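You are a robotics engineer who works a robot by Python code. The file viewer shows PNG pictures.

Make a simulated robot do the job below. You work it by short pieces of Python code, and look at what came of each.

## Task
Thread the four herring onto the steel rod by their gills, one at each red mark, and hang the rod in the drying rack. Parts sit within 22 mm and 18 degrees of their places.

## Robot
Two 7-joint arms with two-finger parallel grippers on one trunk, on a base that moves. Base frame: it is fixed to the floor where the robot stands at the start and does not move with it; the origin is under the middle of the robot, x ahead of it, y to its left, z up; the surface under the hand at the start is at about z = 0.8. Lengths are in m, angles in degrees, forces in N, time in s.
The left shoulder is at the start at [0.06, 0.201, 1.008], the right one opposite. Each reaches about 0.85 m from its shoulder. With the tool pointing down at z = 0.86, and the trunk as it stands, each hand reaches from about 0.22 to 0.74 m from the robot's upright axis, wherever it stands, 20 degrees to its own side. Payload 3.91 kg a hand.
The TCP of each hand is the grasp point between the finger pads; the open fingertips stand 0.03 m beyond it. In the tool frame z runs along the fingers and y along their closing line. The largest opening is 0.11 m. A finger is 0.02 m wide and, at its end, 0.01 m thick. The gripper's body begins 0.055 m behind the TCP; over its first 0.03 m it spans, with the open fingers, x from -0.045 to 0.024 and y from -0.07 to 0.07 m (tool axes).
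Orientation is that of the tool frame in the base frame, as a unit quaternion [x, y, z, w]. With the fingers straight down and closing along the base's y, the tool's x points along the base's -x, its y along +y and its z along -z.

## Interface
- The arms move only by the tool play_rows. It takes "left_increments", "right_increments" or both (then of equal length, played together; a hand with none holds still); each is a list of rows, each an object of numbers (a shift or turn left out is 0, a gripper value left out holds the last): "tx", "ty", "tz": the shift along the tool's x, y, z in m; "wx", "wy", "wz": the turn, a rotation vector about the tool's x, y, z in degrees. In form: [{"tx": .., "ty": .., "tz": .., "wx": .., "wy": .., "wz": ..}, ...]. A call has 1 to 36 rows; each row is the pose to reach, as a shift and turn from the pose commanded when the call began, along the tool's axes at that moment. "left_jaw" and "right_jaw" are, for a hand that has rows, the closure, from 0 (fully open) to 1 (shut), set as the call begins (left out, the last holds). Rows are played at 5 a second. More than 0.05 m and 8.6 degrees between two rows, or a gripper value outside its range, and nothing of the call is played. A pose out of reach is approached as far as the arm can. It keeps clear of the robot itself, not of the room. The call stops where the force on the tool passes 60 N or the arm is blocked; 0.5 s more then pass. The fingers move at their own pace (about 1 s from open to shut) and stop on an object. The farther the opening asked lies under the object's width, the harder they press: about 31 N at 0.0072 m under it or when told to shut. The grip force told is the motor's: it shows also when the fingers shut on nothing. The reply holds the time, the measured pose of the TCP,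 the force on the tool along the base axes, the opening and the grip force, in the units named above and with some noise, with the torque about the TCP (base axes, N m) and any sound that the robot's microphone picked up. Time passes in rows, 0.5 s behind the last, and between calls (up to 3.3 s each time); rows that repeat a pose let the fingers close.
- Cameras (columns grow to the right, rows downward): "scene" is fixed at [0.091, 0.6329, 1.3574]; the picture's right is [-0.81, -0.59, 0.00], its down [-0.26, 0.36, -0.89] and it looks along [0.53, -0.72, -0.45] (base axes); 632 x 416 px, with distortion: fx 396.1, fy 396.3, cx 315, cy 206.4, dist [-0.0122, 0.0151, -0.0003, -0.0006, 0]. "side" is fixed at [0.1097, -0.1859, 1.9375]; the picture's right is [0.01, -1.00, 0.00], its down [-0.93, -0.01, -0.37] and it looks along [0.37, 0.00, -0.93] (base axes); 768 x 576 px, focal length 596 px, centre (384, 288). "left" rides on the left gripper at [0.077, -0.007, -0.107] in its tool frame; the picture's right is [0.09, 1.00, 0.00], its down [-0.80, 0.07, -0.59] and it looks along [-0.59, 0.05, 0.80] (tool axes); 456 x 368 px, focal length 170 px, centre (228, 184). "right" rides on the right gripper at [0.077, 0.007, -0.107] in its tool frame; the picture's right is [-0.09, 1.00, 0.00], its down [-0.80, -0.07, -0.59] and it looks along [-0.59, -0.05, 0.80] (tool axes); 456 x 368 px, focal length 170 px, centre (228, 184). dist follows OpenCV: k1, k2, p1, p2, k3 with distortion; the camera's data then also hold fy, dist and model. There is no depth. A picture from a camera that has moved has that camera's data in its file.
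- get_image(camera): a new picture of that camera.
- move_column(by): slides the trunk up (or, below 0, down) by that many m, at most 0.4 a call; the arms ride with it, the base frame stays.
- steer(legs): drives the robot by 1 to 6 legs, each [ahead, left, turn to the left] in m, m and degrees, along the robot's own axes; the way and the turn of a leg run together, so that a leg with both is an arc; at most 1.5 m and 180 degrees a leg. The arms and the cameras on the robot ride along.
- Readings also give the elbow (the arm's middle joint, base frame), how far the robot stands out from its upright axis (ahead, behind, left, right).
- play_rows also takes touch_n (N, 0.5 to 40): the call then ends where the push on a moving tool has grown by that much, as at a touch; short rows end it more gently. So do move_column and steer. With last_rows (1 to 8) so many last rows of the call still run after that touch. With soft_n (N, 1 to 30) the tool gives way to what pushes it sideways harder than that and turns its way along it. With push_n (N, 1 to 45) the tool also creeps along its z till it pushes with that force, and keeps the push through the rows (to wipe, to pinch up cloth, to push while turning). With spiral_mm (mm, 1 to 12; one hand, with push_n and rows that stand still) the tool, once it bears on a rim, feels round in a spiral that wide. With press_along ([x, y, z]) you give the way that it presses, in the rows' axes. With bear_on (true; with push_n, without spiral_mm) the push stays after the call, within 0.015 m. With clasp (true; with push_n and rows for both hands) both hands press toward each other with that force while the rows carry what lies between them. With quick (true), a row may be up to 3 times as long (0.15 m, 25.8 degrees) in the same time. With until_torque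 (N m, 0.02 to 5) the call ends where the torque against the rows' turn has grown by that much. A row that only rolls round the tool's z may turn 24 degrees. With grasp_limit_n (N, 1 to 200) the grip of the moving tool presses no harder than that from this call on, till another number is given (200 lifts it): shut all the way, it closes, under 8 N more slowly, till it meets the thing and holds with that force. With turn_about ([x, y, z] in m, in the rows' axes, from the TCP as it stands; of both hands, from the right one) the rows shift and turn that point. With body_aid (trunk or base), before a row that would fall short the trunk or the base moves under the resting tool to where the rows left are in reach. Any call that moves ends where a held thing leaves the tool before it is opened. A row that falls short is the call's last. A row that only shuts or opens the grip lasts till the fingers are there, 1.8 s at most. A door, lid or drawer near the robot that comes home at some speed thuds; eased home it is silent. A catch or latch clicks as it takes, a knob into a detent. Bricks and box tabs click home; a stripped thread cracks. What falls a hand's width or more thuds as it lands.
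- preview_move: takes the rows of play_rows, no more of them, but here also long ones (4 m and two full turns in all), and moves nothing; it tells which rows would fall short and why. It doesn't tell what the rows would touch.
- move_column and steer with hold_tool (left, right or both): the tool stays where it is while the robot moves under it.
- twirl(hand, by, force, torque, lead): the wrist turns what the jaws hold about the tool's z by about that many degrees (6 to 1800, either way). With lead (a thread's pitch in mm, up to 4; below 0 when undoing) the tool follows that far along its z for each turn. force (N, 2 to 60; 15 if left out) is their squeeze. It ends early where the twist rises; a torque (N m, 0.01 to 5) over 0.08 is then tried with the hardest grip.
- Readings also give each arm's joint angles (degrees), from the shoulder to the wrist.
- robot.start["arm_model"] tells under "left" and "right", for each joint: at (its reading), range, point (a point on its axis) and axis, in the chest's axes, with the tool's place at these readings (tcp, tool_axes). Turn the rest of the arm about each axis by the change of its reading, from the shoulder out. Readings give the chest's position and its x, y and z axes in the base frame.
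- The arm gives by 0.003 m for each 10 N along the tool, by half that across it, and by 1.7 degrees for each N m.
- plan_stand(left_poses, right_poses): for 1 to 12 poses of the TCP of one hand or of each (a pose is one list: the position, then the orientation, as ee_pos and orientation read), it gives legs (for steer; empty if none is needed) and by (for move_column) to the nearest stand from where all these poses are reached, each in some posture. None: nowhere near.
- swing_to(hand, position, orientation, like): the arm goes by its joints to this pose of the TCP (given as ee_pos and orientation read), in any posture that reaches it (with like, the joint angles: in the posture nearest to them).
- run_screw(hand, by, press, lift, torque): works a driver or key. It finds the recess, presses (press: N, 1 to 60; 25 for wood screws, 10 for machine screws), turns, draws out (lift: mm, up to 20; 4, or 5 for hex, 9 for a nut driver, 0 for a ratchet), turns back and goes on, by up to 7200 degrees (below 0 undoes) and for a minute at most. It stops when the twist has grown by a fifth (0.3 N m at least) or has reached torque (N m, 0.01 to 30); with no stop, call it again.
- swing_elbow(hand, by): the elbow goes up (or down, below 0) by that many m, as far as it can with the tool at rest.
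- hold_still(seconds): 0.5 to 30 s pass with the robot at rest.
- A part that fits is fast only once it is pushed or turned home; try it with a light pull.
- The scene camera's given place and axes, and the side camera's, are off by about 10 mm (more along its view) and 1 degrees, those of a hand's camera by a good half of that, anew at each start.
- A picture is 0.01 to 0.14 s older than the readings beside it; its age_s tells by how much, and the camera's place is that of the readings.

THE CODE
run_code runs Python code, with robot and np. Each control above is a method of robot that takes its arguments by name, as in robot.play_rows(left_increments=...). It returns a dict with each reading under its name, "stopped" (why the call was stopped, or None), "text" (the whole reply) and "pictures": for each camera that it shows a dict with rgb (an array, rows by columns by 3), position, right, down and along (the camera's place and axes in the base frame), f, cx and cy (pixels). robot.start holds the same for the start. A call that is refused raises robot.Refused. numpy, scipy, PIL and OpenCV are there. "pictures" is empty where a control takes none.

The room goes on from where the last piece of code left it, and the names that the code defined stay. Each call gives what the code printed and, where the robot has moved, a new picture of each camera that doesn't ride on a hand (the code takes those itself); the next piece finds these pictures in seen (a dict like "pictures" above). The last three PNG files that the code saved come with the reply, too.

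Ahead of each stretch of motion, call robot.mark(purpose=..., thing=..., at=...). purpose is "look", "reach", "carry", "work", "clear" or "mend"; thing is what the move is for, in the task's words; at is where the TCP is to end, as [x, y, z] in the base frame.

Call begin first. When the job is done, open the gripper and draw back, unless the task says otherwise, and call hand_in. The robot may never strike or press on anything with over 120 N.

Request:
begin()

```text
The code runs in /workdir/runs/start0.
clock: 0.0
left_ee_pos: [0.3611, 0.1054, 1.2519]
left_orientation: [0.001, 1.0, 0.0, -0.001]
left_contact_force: [-0.3, -0.3, 0.0]
left_wrist_torque: [0.02, -0.04, 0.04]
left_opening: 0.11
left_gripper_force: 0.2
left_joint angles: [-39.0, 13.8, 0.0, 64.8, -16.9, 113.4, 33.8]
left_elbow: [0.1248, 0.2669, 1.3321]
right_ee_pos: [0.3497, -0.1405, 1.2179]
right_orientation: [-0.001, 1.0, 0.0, -0.001]
right_contact_force: [-0.5, 0.3, -0.1]
right_wrist_torque: [-0.07, -0.02, -0.03]
right_opening: 0.1099
right_gripper_force: 0.0
right_joint angles: [-25.2, 7.0, 10.9, 76.9, -18.3, 107.6, 32.4]
right_elbow: [0.0976, -0.3003, 1.3271]
trunk travel left (down, up): [-0.452, 0.138]
robot x, y, heading: [-0.0027, 0.0021, 0.1]
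stands out: [0.414, 0.287, 0.346, 0.379]
chest position: [0.0005, 0.0006, 1.0081]
chest axes: [[1.0, 0.0, -0.0012], [0.0, 1.0, 0.0001], [0.0012, -0.0001, 1.0]]
at 0 s; pictures: scene, side
```

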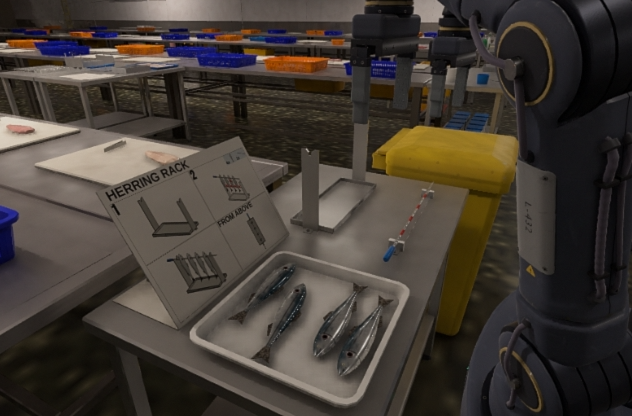

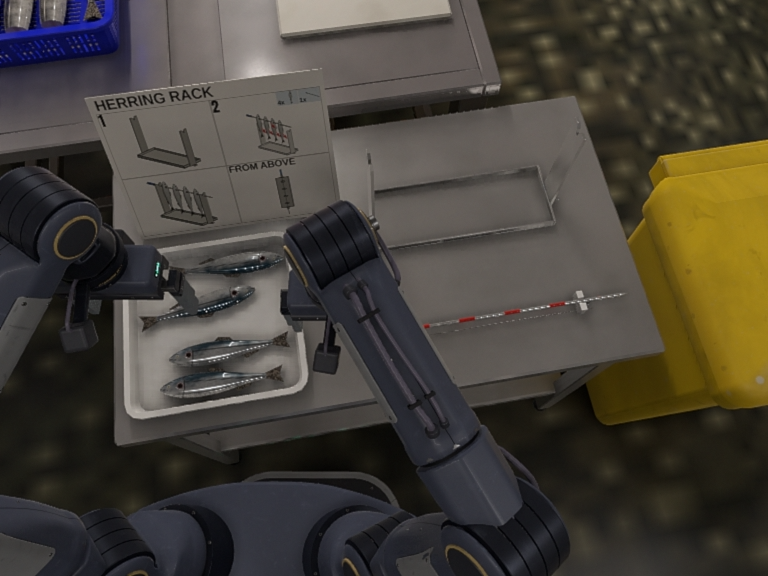

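```python
from PIL import Image
import cv2, json
print(robot.start.keys())
print(robot.start['text'])
print(json.dumps(robot.start['arm_model'],default=str))
P0={}
for c in ['scene','side','left','right']:
    r=robot.get_image(camera=c)
    p=r['pictures'][c]; P0[c]=p
    print(c,{k:v for k,v in p.items() if k!='rgb'})
def crop(p,box,s,name):
    im=Image.fromarray(p['rgb'] if isinstance(p,dict) else p).crop(box)
    im=im.resize((int(im.width*s),int(im.height*s)),Image.BICUBIC); im.save(name)
crop(P0['scene'],(90,125,470,416),3.5,'a.png')
crop(P0['left'],(0,0,456,368),2.5,'b.png')
crop(P0['right'],(0,0,456,368),2.5,'c.png')
```

```text
dict_keys(['stopped', 'text', 'clock', 'left_ee_pos', 'left_orientation', 'left_contact_force', 'left_wrist_torque', 'left_opening', 'left_gripper_force', 'left_joint angles', 'left_elbow', 'right_ee_pos', 'right_orientation', 'right_contact_force', 'right_wrist_torque', 'right_opening', 'right_gripper_force', 'right_joint angles', 'right_elbow', 'trunk travel left (down, up)', 'robot x, y, heading', 'stands out', 'chest position', 'chest axes', 'pictures', 'arm_model'])
clock: 0.0
left_ee_pos: [0.3611, 0.1054, 1.2519]
left_orientation: [0.001, 1.0, 0.0, -0.001]
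left_contact_force: [-0.3, -0.3, 0.0]
left_wrist_torque: [0.02, -0.04, 0.04]
left_opening: 0.11
left_gripper_force: 0.2
left_joint angles: [-39.0, 13.8, 0.0, 64.8, -16.9, 113.4, 33.8]
left_elbow: [0.1248, 0.2669, 1.3321]
right_ee_pos: [0.3497, -0.1405, 1.2179]
right_orientation: [-0.001, 1.0, 0.0, -0.001]
right_contact_force: [-0.5, 0.3, -0.1]
right_wrist_torque: [-0.07, -0.02, -0.03]
right_opening: 0.1099
right_gripper_force: 0.0
right_joint angles: [-25.2, 7.0, 10.9, 76.9, -18.3, 107.6, 32.4]
right_elbow: [0.0976, -0.3003, 1.3271]
trunk travel left (down, up): [-0.452, 0.138]
robot x, y, heading: [-0.0027, 0.0021, 0.1]
stands out: [0.414, 0.287, 0.346, 0.379]
chest position: [0.0005, 0.0006, 1.0081]
chest axes: [[1.0, 0.0, -0.0012], [0.0, 1.0, 0.0001], [0.0012, -0.0001, 1.0]]
{"left": {"at": [-38.96, 13.78, 0.01, 64.77, -16.85, 113.42, 33.77], "range": [[-129.0, 129.0], [-84.0, 118.0], [-147.0, 147.0], [2.0, 152.0], [-164.0, 164.0], [-115.0, 115.0], [-172.0, 172.0]], "point": [[0.0589, 0.1463, -0.1509], [0.0588, 0.2015, 0.0003], [0.0774, 0.221, 0.098], [0.121, 0.2666, 0.3261], [0.197, 0.2155, 0.3659], [0.3586, 0.1071, 0.4505], [0.3587, 0.1071, 0.3805]], "axis": [[-0.0012, 0.343, 0.9393], [0.6292, 0.7304, -0.2659], [-0.1841, -0.1924, -0.9639], [0.6293, 0.7303, -0.2659], [-0.7615, 0.511, -0.3988], [0.5572, 0.8304, -0.0001], [-0.0012, 0.0009, 1.0]], "slides": [false, false, false, false, false, false, false], "tcp": [0.3588, 0.107, 0.2455], "tool_axes": [[-1.0, 0.0017, -0.0012], [0.0017, 1.0, -0.0009], [0.0012, -0.0009, -1.0]]}, "right": {"at": [-25.21, 7.03, 10.95, 76.87, -18.27, 107.56, 32.4], "range": [[-129.0, 129.0], [-84.0, 118.0], [-147.0, 147.0], [2.0, 152.0], [-164.0, 164.0], [-115.0, 115.0], [-172.0, 172.0]], "point": [[0.0589, -0.1461, -0.1509], [0.0588, -0.2013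, 0.0003], [0.0699, -0.2308, 0.0967], [0.0958, -0.2997, 0.3215], [0.1761, -0.2487, 0.3518], [0.3468, -0.1403, 0.416], [0.3469, -0.1403, 0.346]], "axis": [[0.0012, 0.3428, -0.9394], [-0.4264, 0.8499, 0.3096], [0.1096, -0.2912, 0.9504], [-0.5891, 0.7511, 0.2981], [0.8046, 0.5109, 0.3028], [-0.5358, 0.8443, -0.0008], [0.0014, 0.0, -1.0]], "slides": [false, false, false, false, false, false, false], "tcp": [0.3471, -0.1403, 0.211], "tool_axes": [[-1.0, 0.0, -0.0014], [0.0, 1.0, 0.0], [0.0014, 0.0, -1.0]]}}
scene {'position': array([0.091 , 0.6329, 1.3574]), 'right': array([-0.8067, -0.591 ,  0.    ]), 'down': array([-0.2638,  0.3601, -0.8948]), 'along': array([ 0.5288, -0.7218, -0.4464]), 'f': 396.1, 'cx': 315.0, 'cy': 206.4, 'fy': 396.3, 'dist': array([-0.0122,  0.0151, -0.0003, -0.0006,  0.    ]), 'model': 'radial', 'age_s': 0.055}
side {'position': array([ 0.1097, -0.1859,  1.9375]), 'right': array([ 0.0109, -0.9999,  0.    ]), 'down': array([-0.9305, -0.0102, -0.3661]), 'along': array([ 0.3661,  0.004 , -0.9306]), 'f': 596.0, 'cx': 384.0, 'cy': 288.0, 'age_s': 0.04}
left {'position': array([0.2838, 0.1   , 1.3591]), 'right': array([-8.560e-02,  9.964e-01,  2.000e-04]), 'down': array([0.8015, 0.0688, 0.5941]), 'along': array([ 0.5919,  0.051 , -0.8044]), 'f': 170.3, 'cx': 228.0, 'cy': 184.0, 'age_s': 0.031}
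right {'position': array([ 0.2735, -0.1339,  1.325 ]), 'right': array([ 8.87e-02,  9.96e-01, -2.00e-04]), 'down': array([ 0.8023, -0.0713,  0.5926]), 'along': array([ 0.5903, -0.0527, -0.8055]), 'f': 170.3, 'cx': 228.0, 'cy': 184.0, 'age_s': 0.049}
at 0 s; pictures: a.png, b.png, c.png
```

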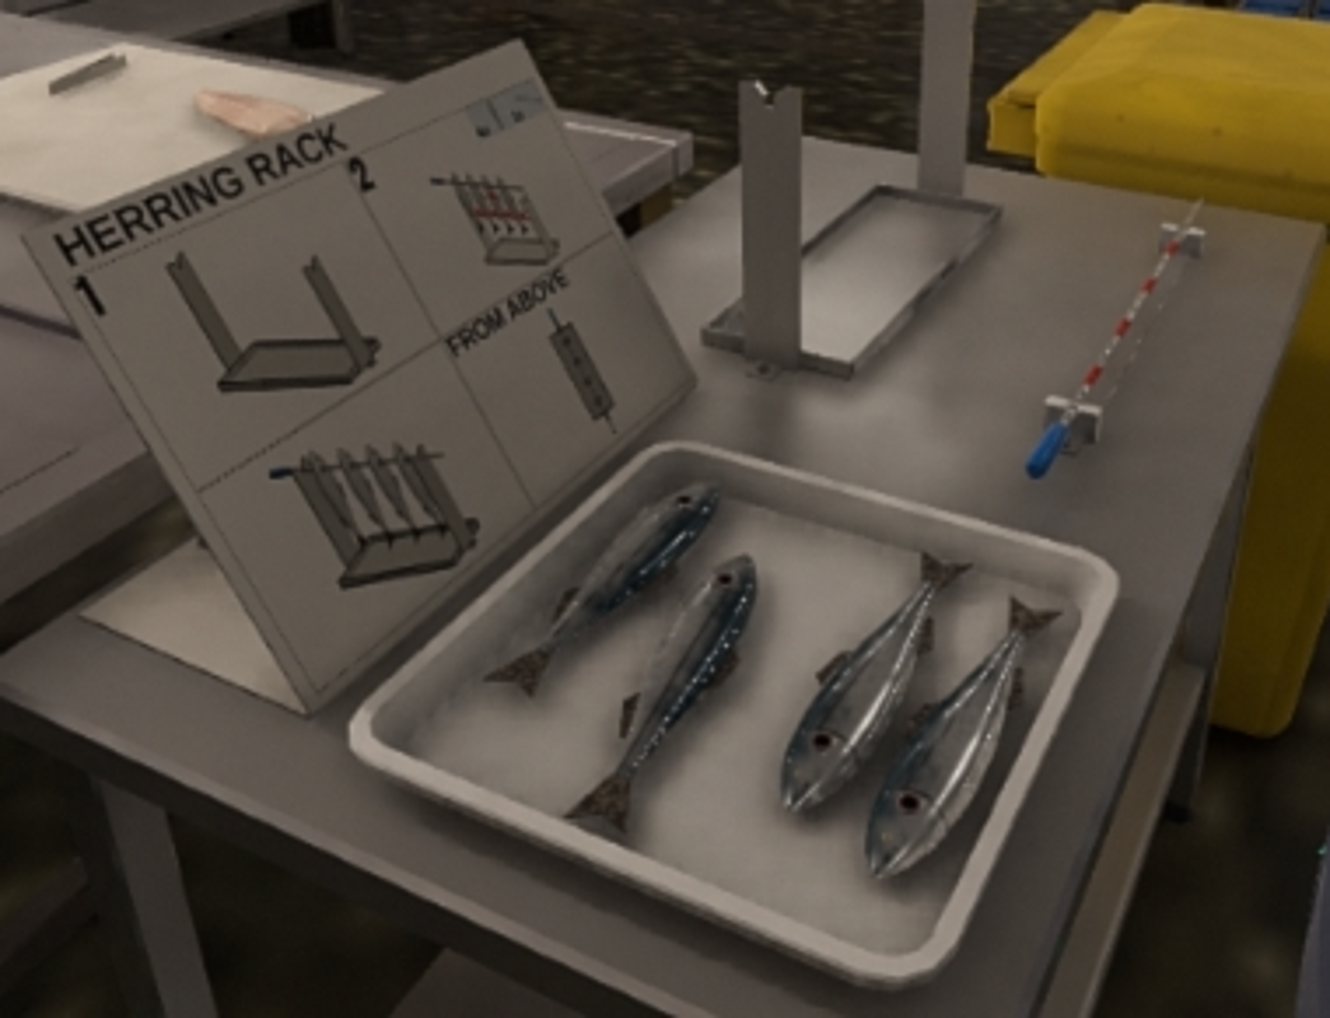

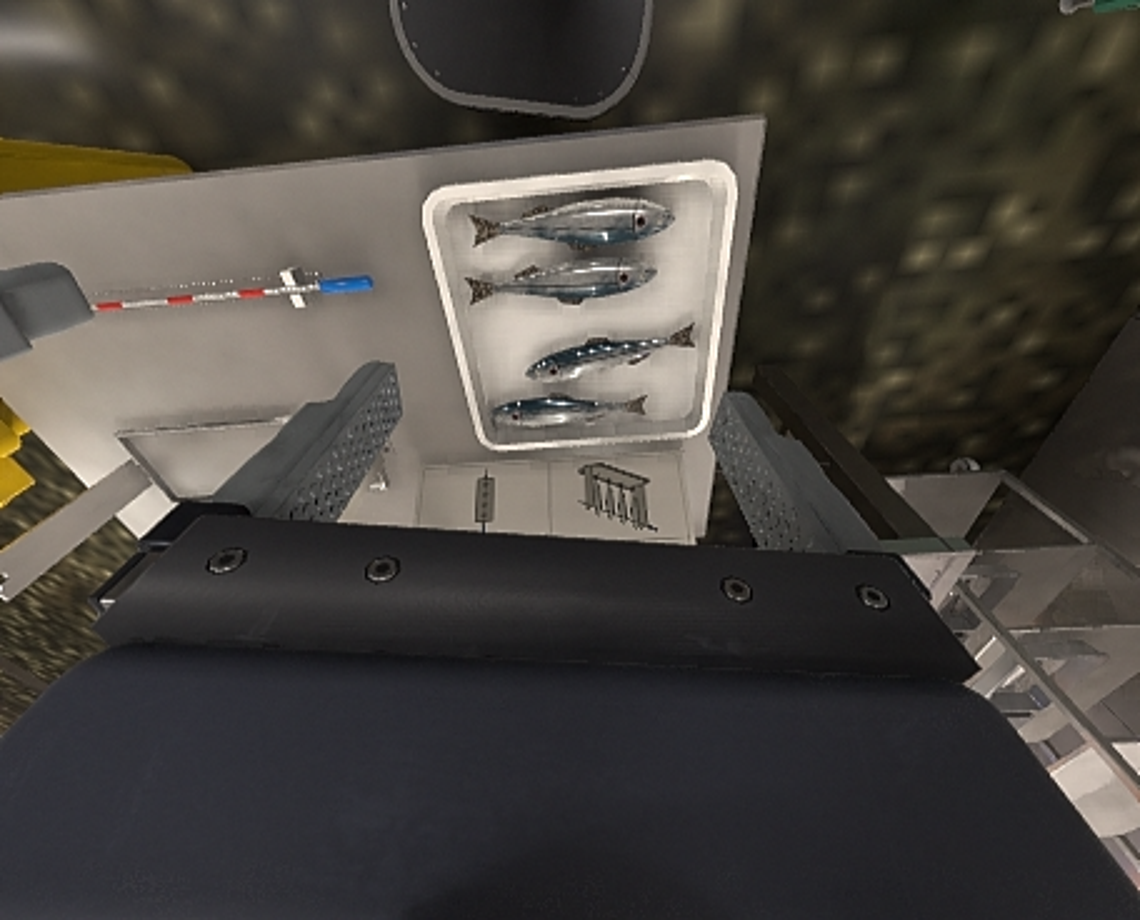

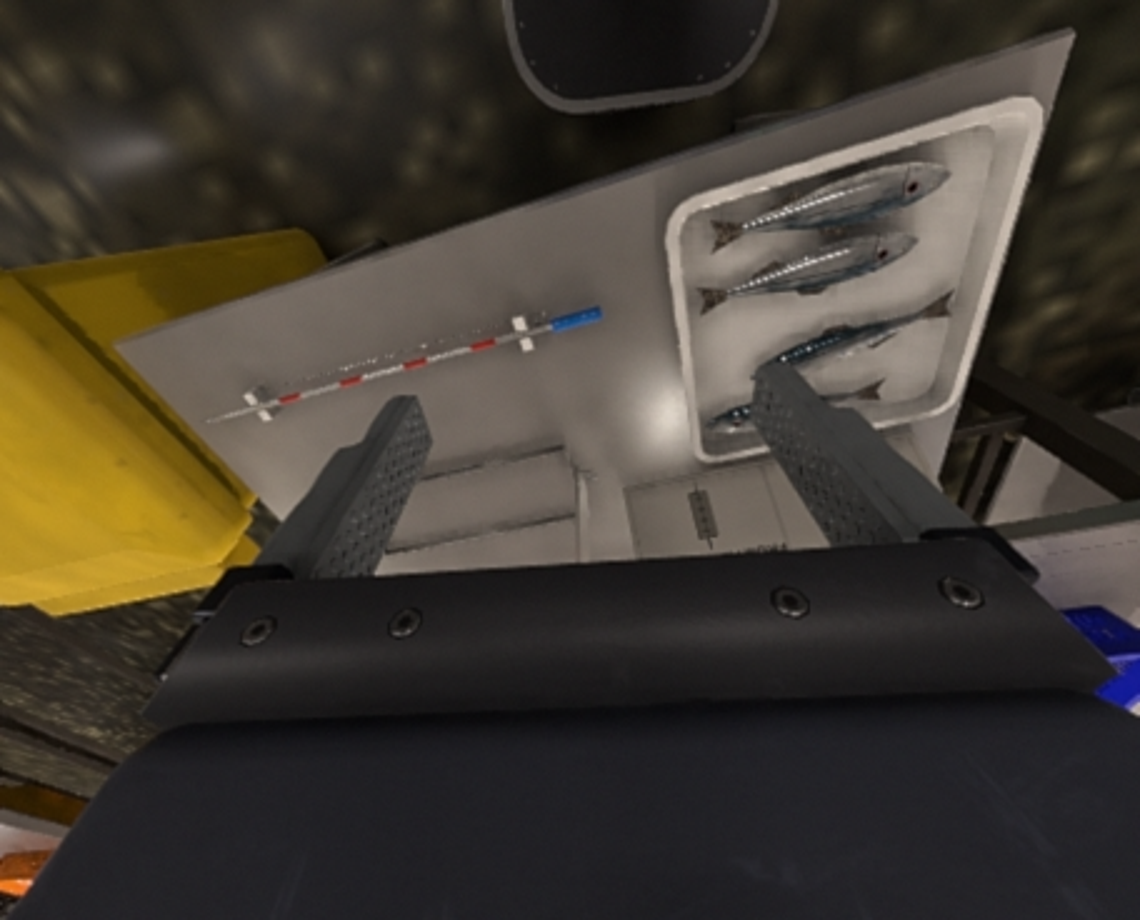

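```python
def avg(c,n=8):
    acc=None
    for i in range(n):
        r=robot.get_image(camera=c); p=r['pictures'][c]
        acc=p['rgb'].astype(float) if acc is None else acc+p['rgb']
    p=dict(p); p['rgb']=np.clip(acc/n+.5,0,255).astype(np.uint8); p['clock']=r.get('clock')
    return p
for c in P0: P0[c]=avg(c)
print(P0['right']['clock'])
crop(P0['side'],(80,60,350,240),5,'a.png')
crop(P0['side'],(110,225,330,425),6,'b.png')
crop(P0['side'],(340,90,680,380),4,'c.png')
```

```text
None
at 0 s; pictures: a.png, b.png, c.png
```

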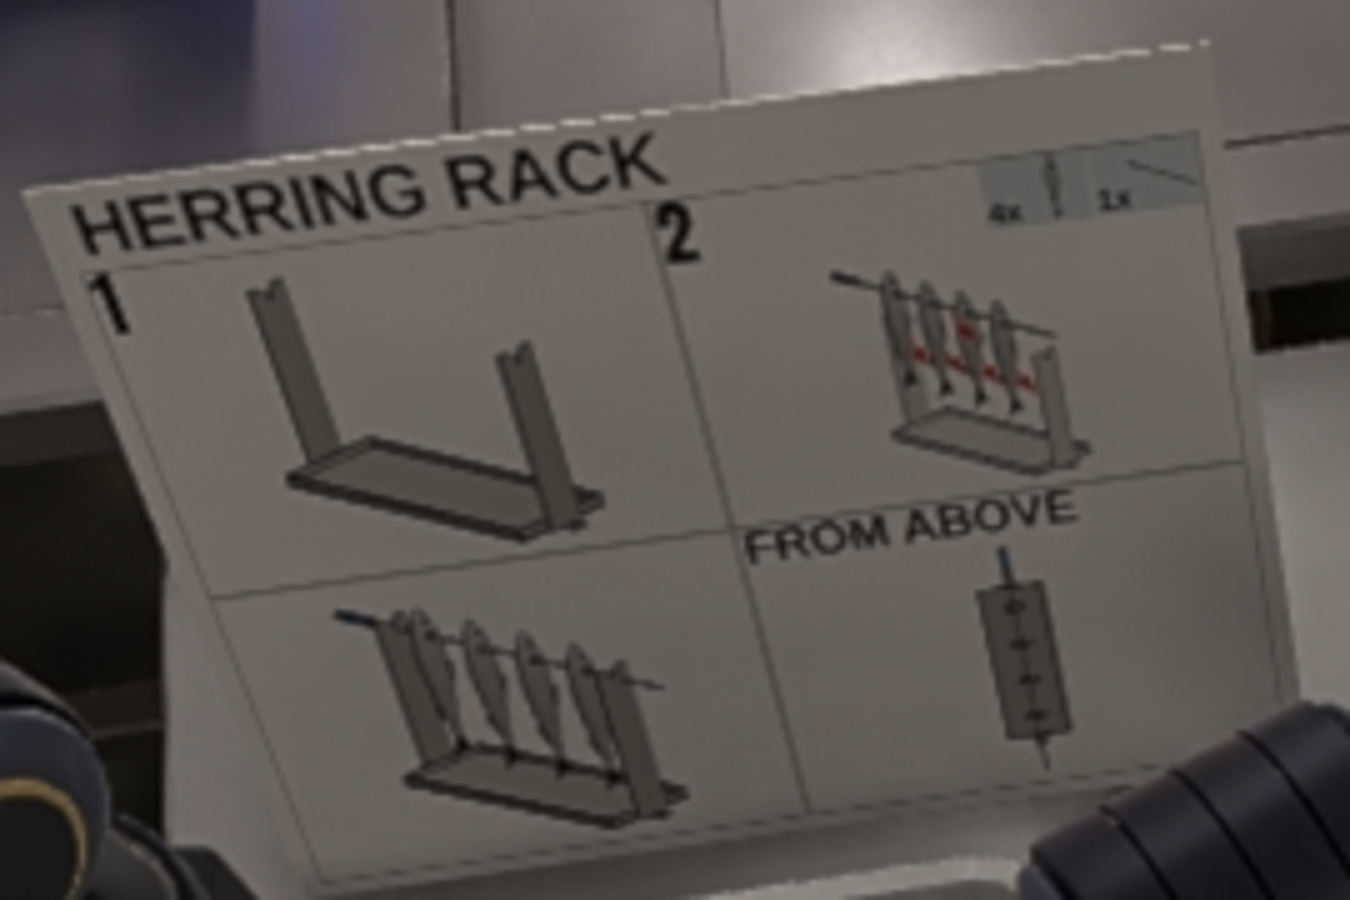

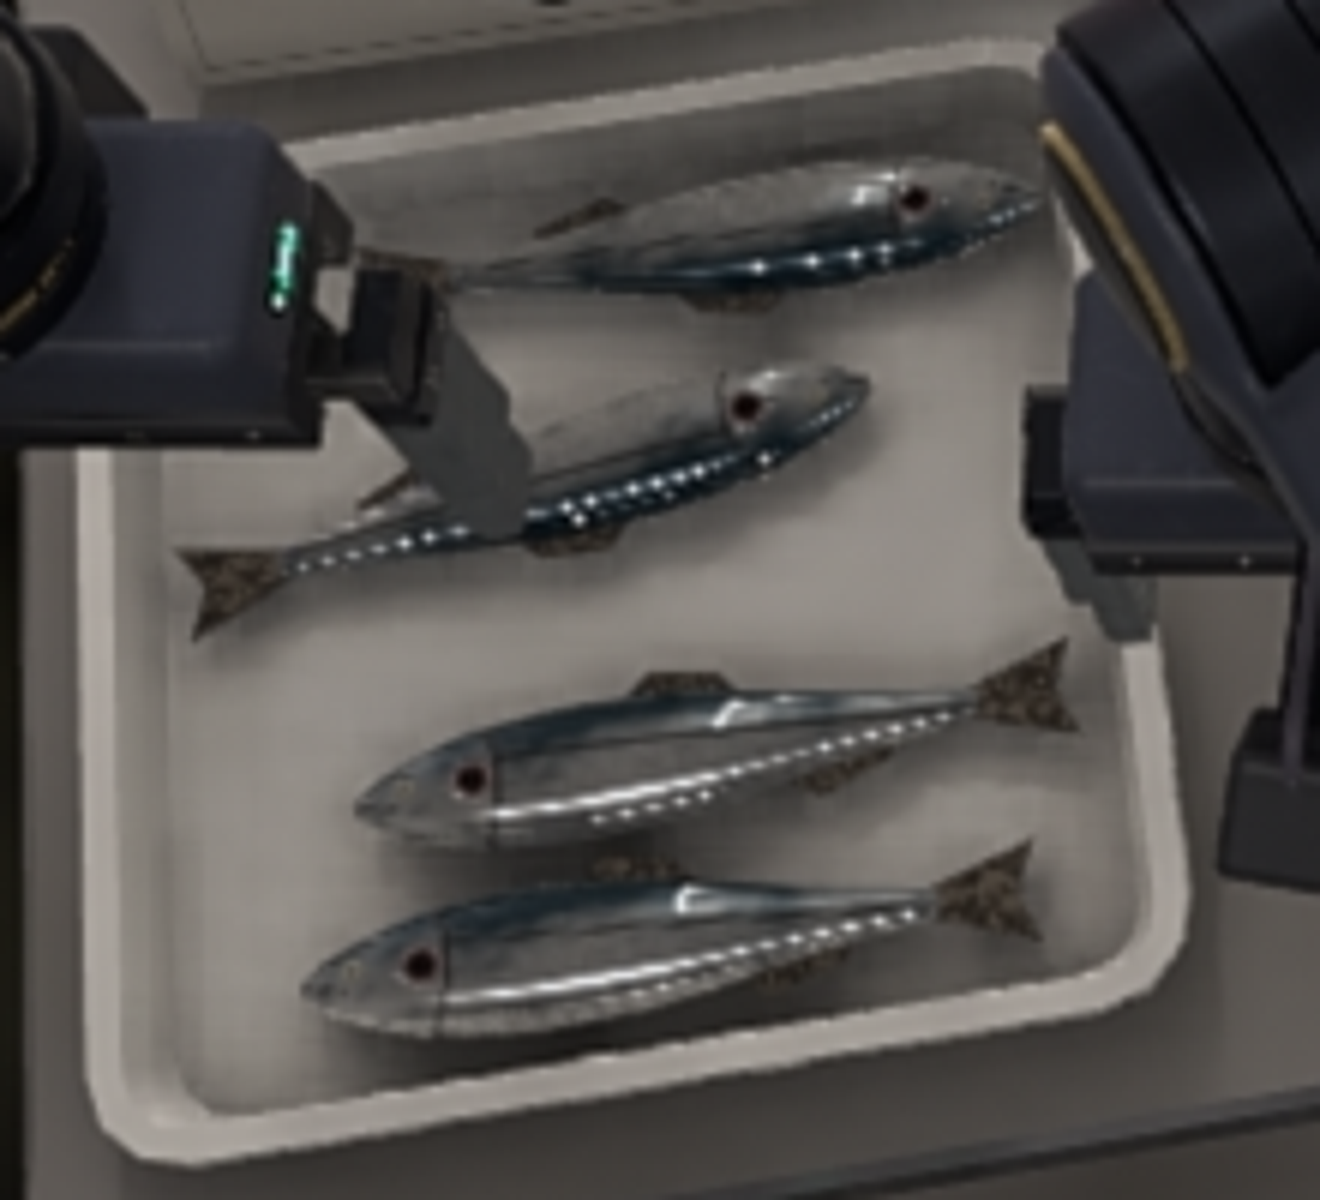

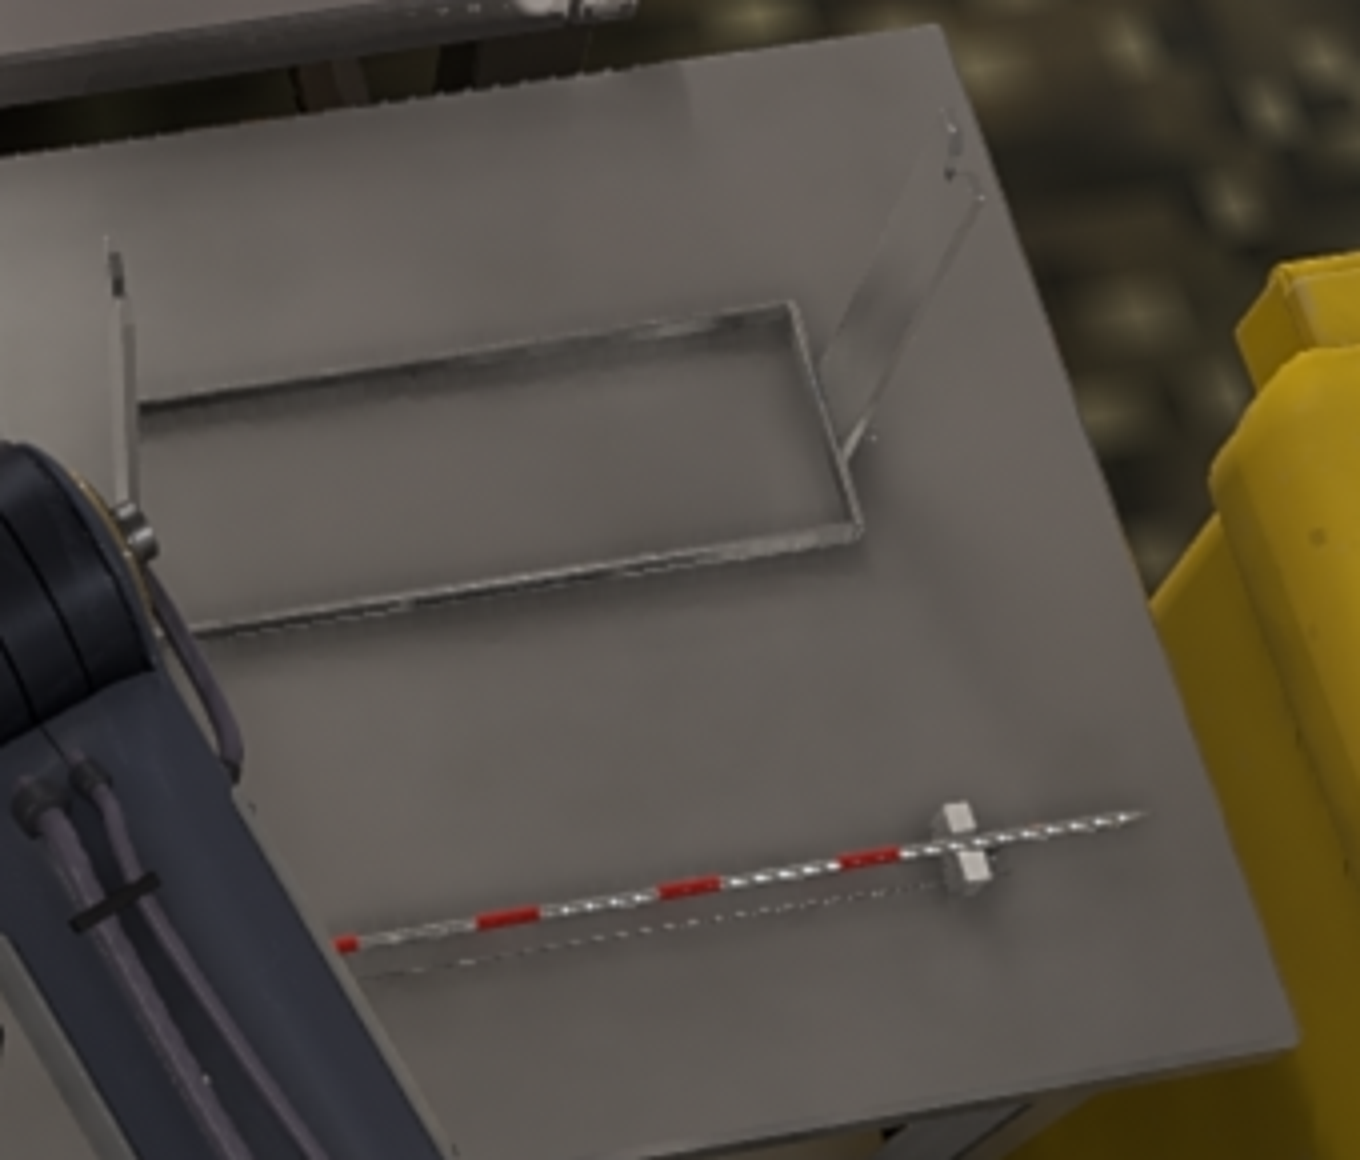

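```python
from PIL import ImageDraw
def cropg(p,box,s,name,step=10,gain=1.0,pts=None):
    a=p['rgb'] if isinstance(p,dict) else p
    a=np.clip(a.astype(float)*gain,0,255).astype(np.uint8)
    im=Image.fromarray(a).crop(box)
    im=im.resize((int(im.width*s),int(im.height*s)),Image.BICUBIC)
    d=ImageDraw.Draw(im)
    if step:
        for x in range((box[0]//step+1)*step,box[2],step):
            X=(x-box[0]+.5)*s; d.line([(X,0),(X,8)],fill=(255,255,0)); d.text((X+2,8),str(x),fill=(255,255,0))
        for y in range((box[1]//step+1)*step,box[3],step):
            Y=(y-box[1]+.5)*s; d.line([(0,Y),(8,Y)],fill=(255,255,0)); d.text((10,Y-5),str(y),fill=(255,255,0))
    if pts is not None:
        for q in pts:
            X=(q[0]-box[0]+.5)*s;Y=(q[1]-box[1]+.5)*s
            d.line([(X-5,Y),(X+5,Y)],fill=(0,255,0)); d.line([(X,Y-5),(X,Y+5)],fill=(0,255,0))
    im.save(name)
cropg(P0['left'],(160,40,320,200),8,'a.png')
cropg(P0['right'],(250,0,440,190),7,'b.png')
cropg(P0['right'],(40,100,260,240),6,'c.png')
```

```text
at 0 s; pictures: a.png, b.png, c.png
```

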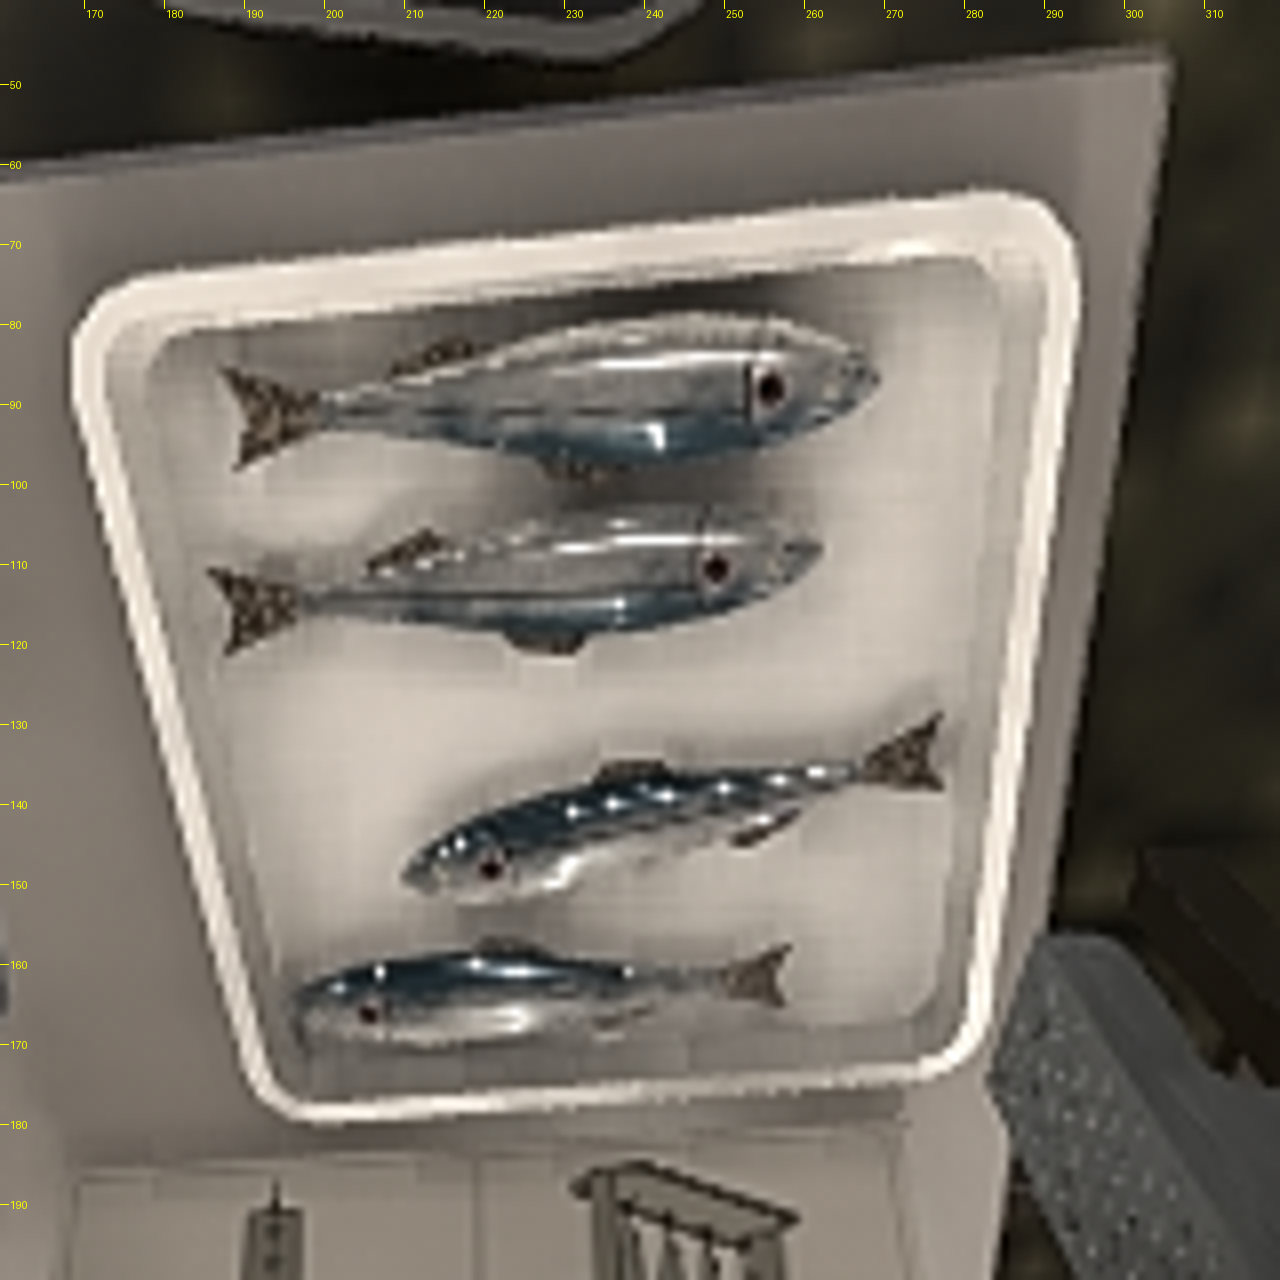

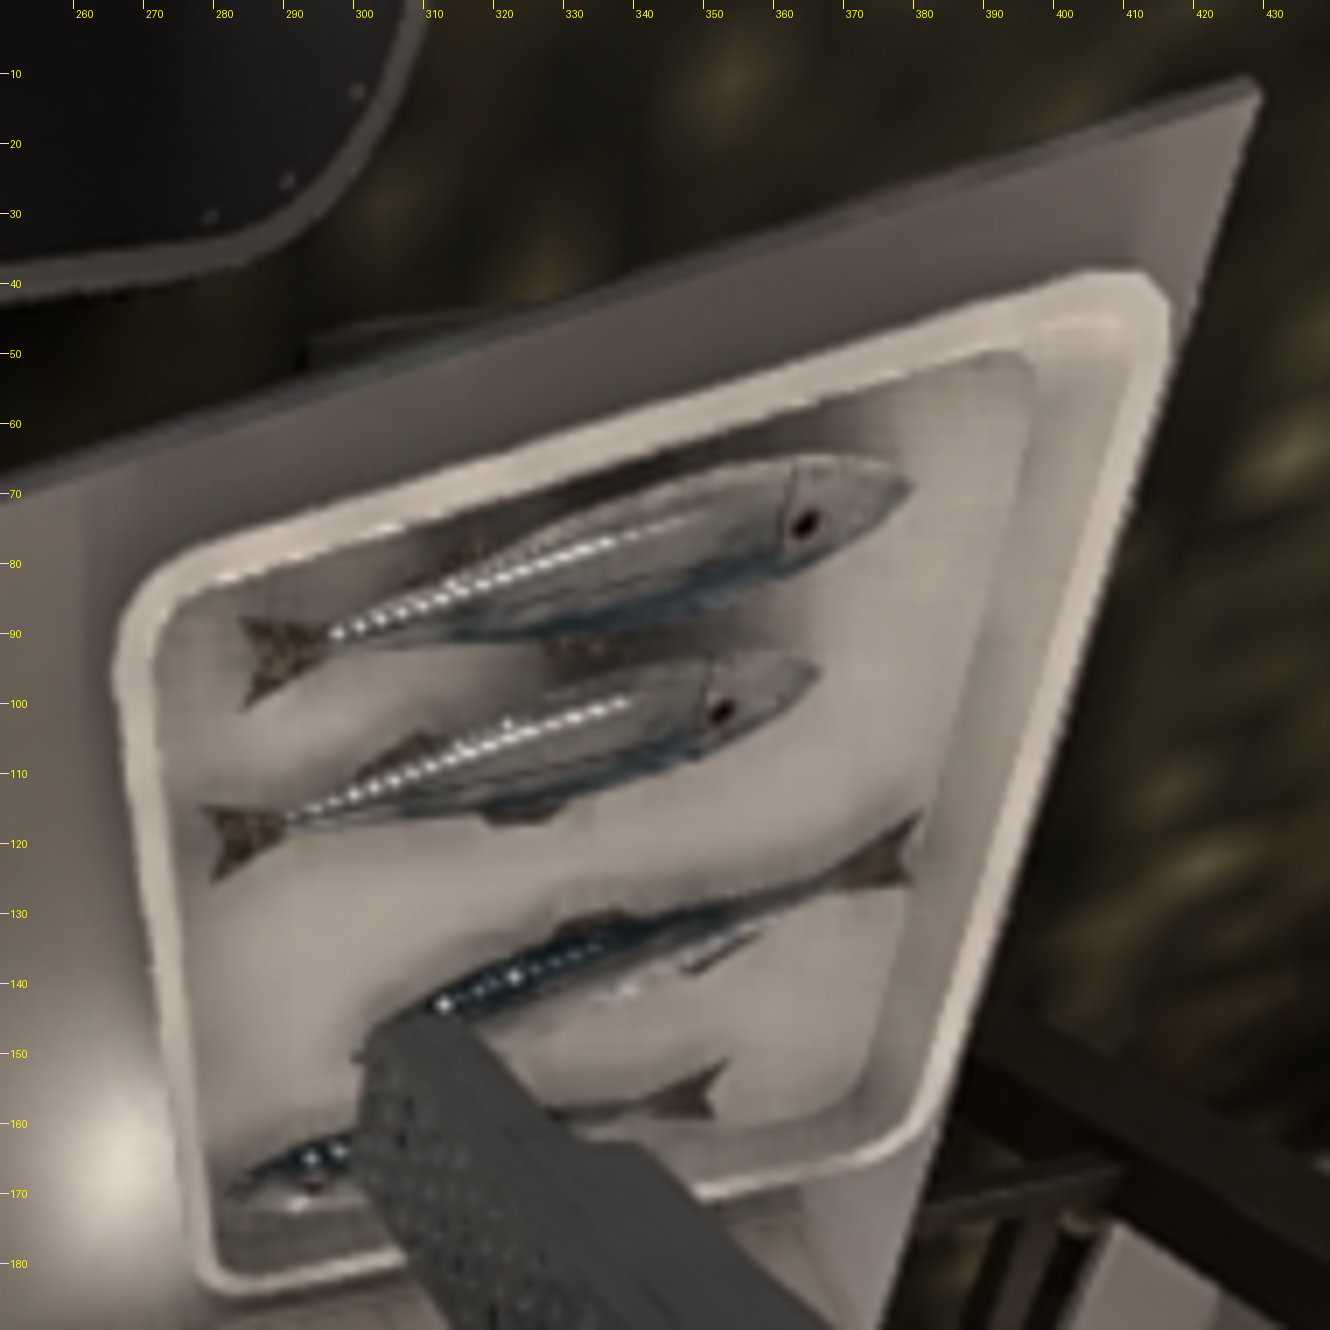

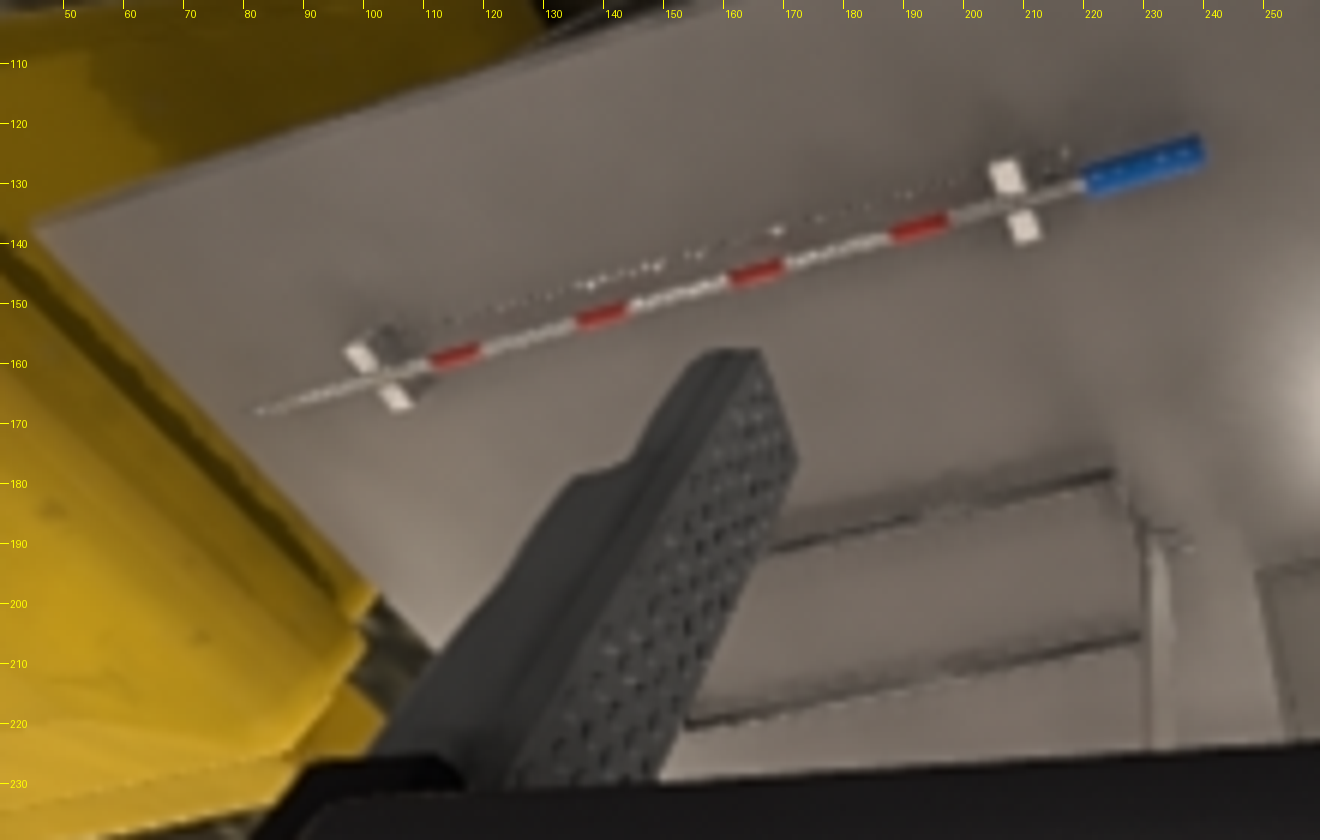

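```python
cropg(P0['scene'],(280,110,480,280),7,'a.png',gain=1.4)
cropg(P0['scene'],(220,250,410,400),7,'b.png',gain=1.4)
cropg(P0['left'],(0,70,170,250),7,'c.png')
```

```text
at 0 s; pictures: a.png, b.png, c.png
```

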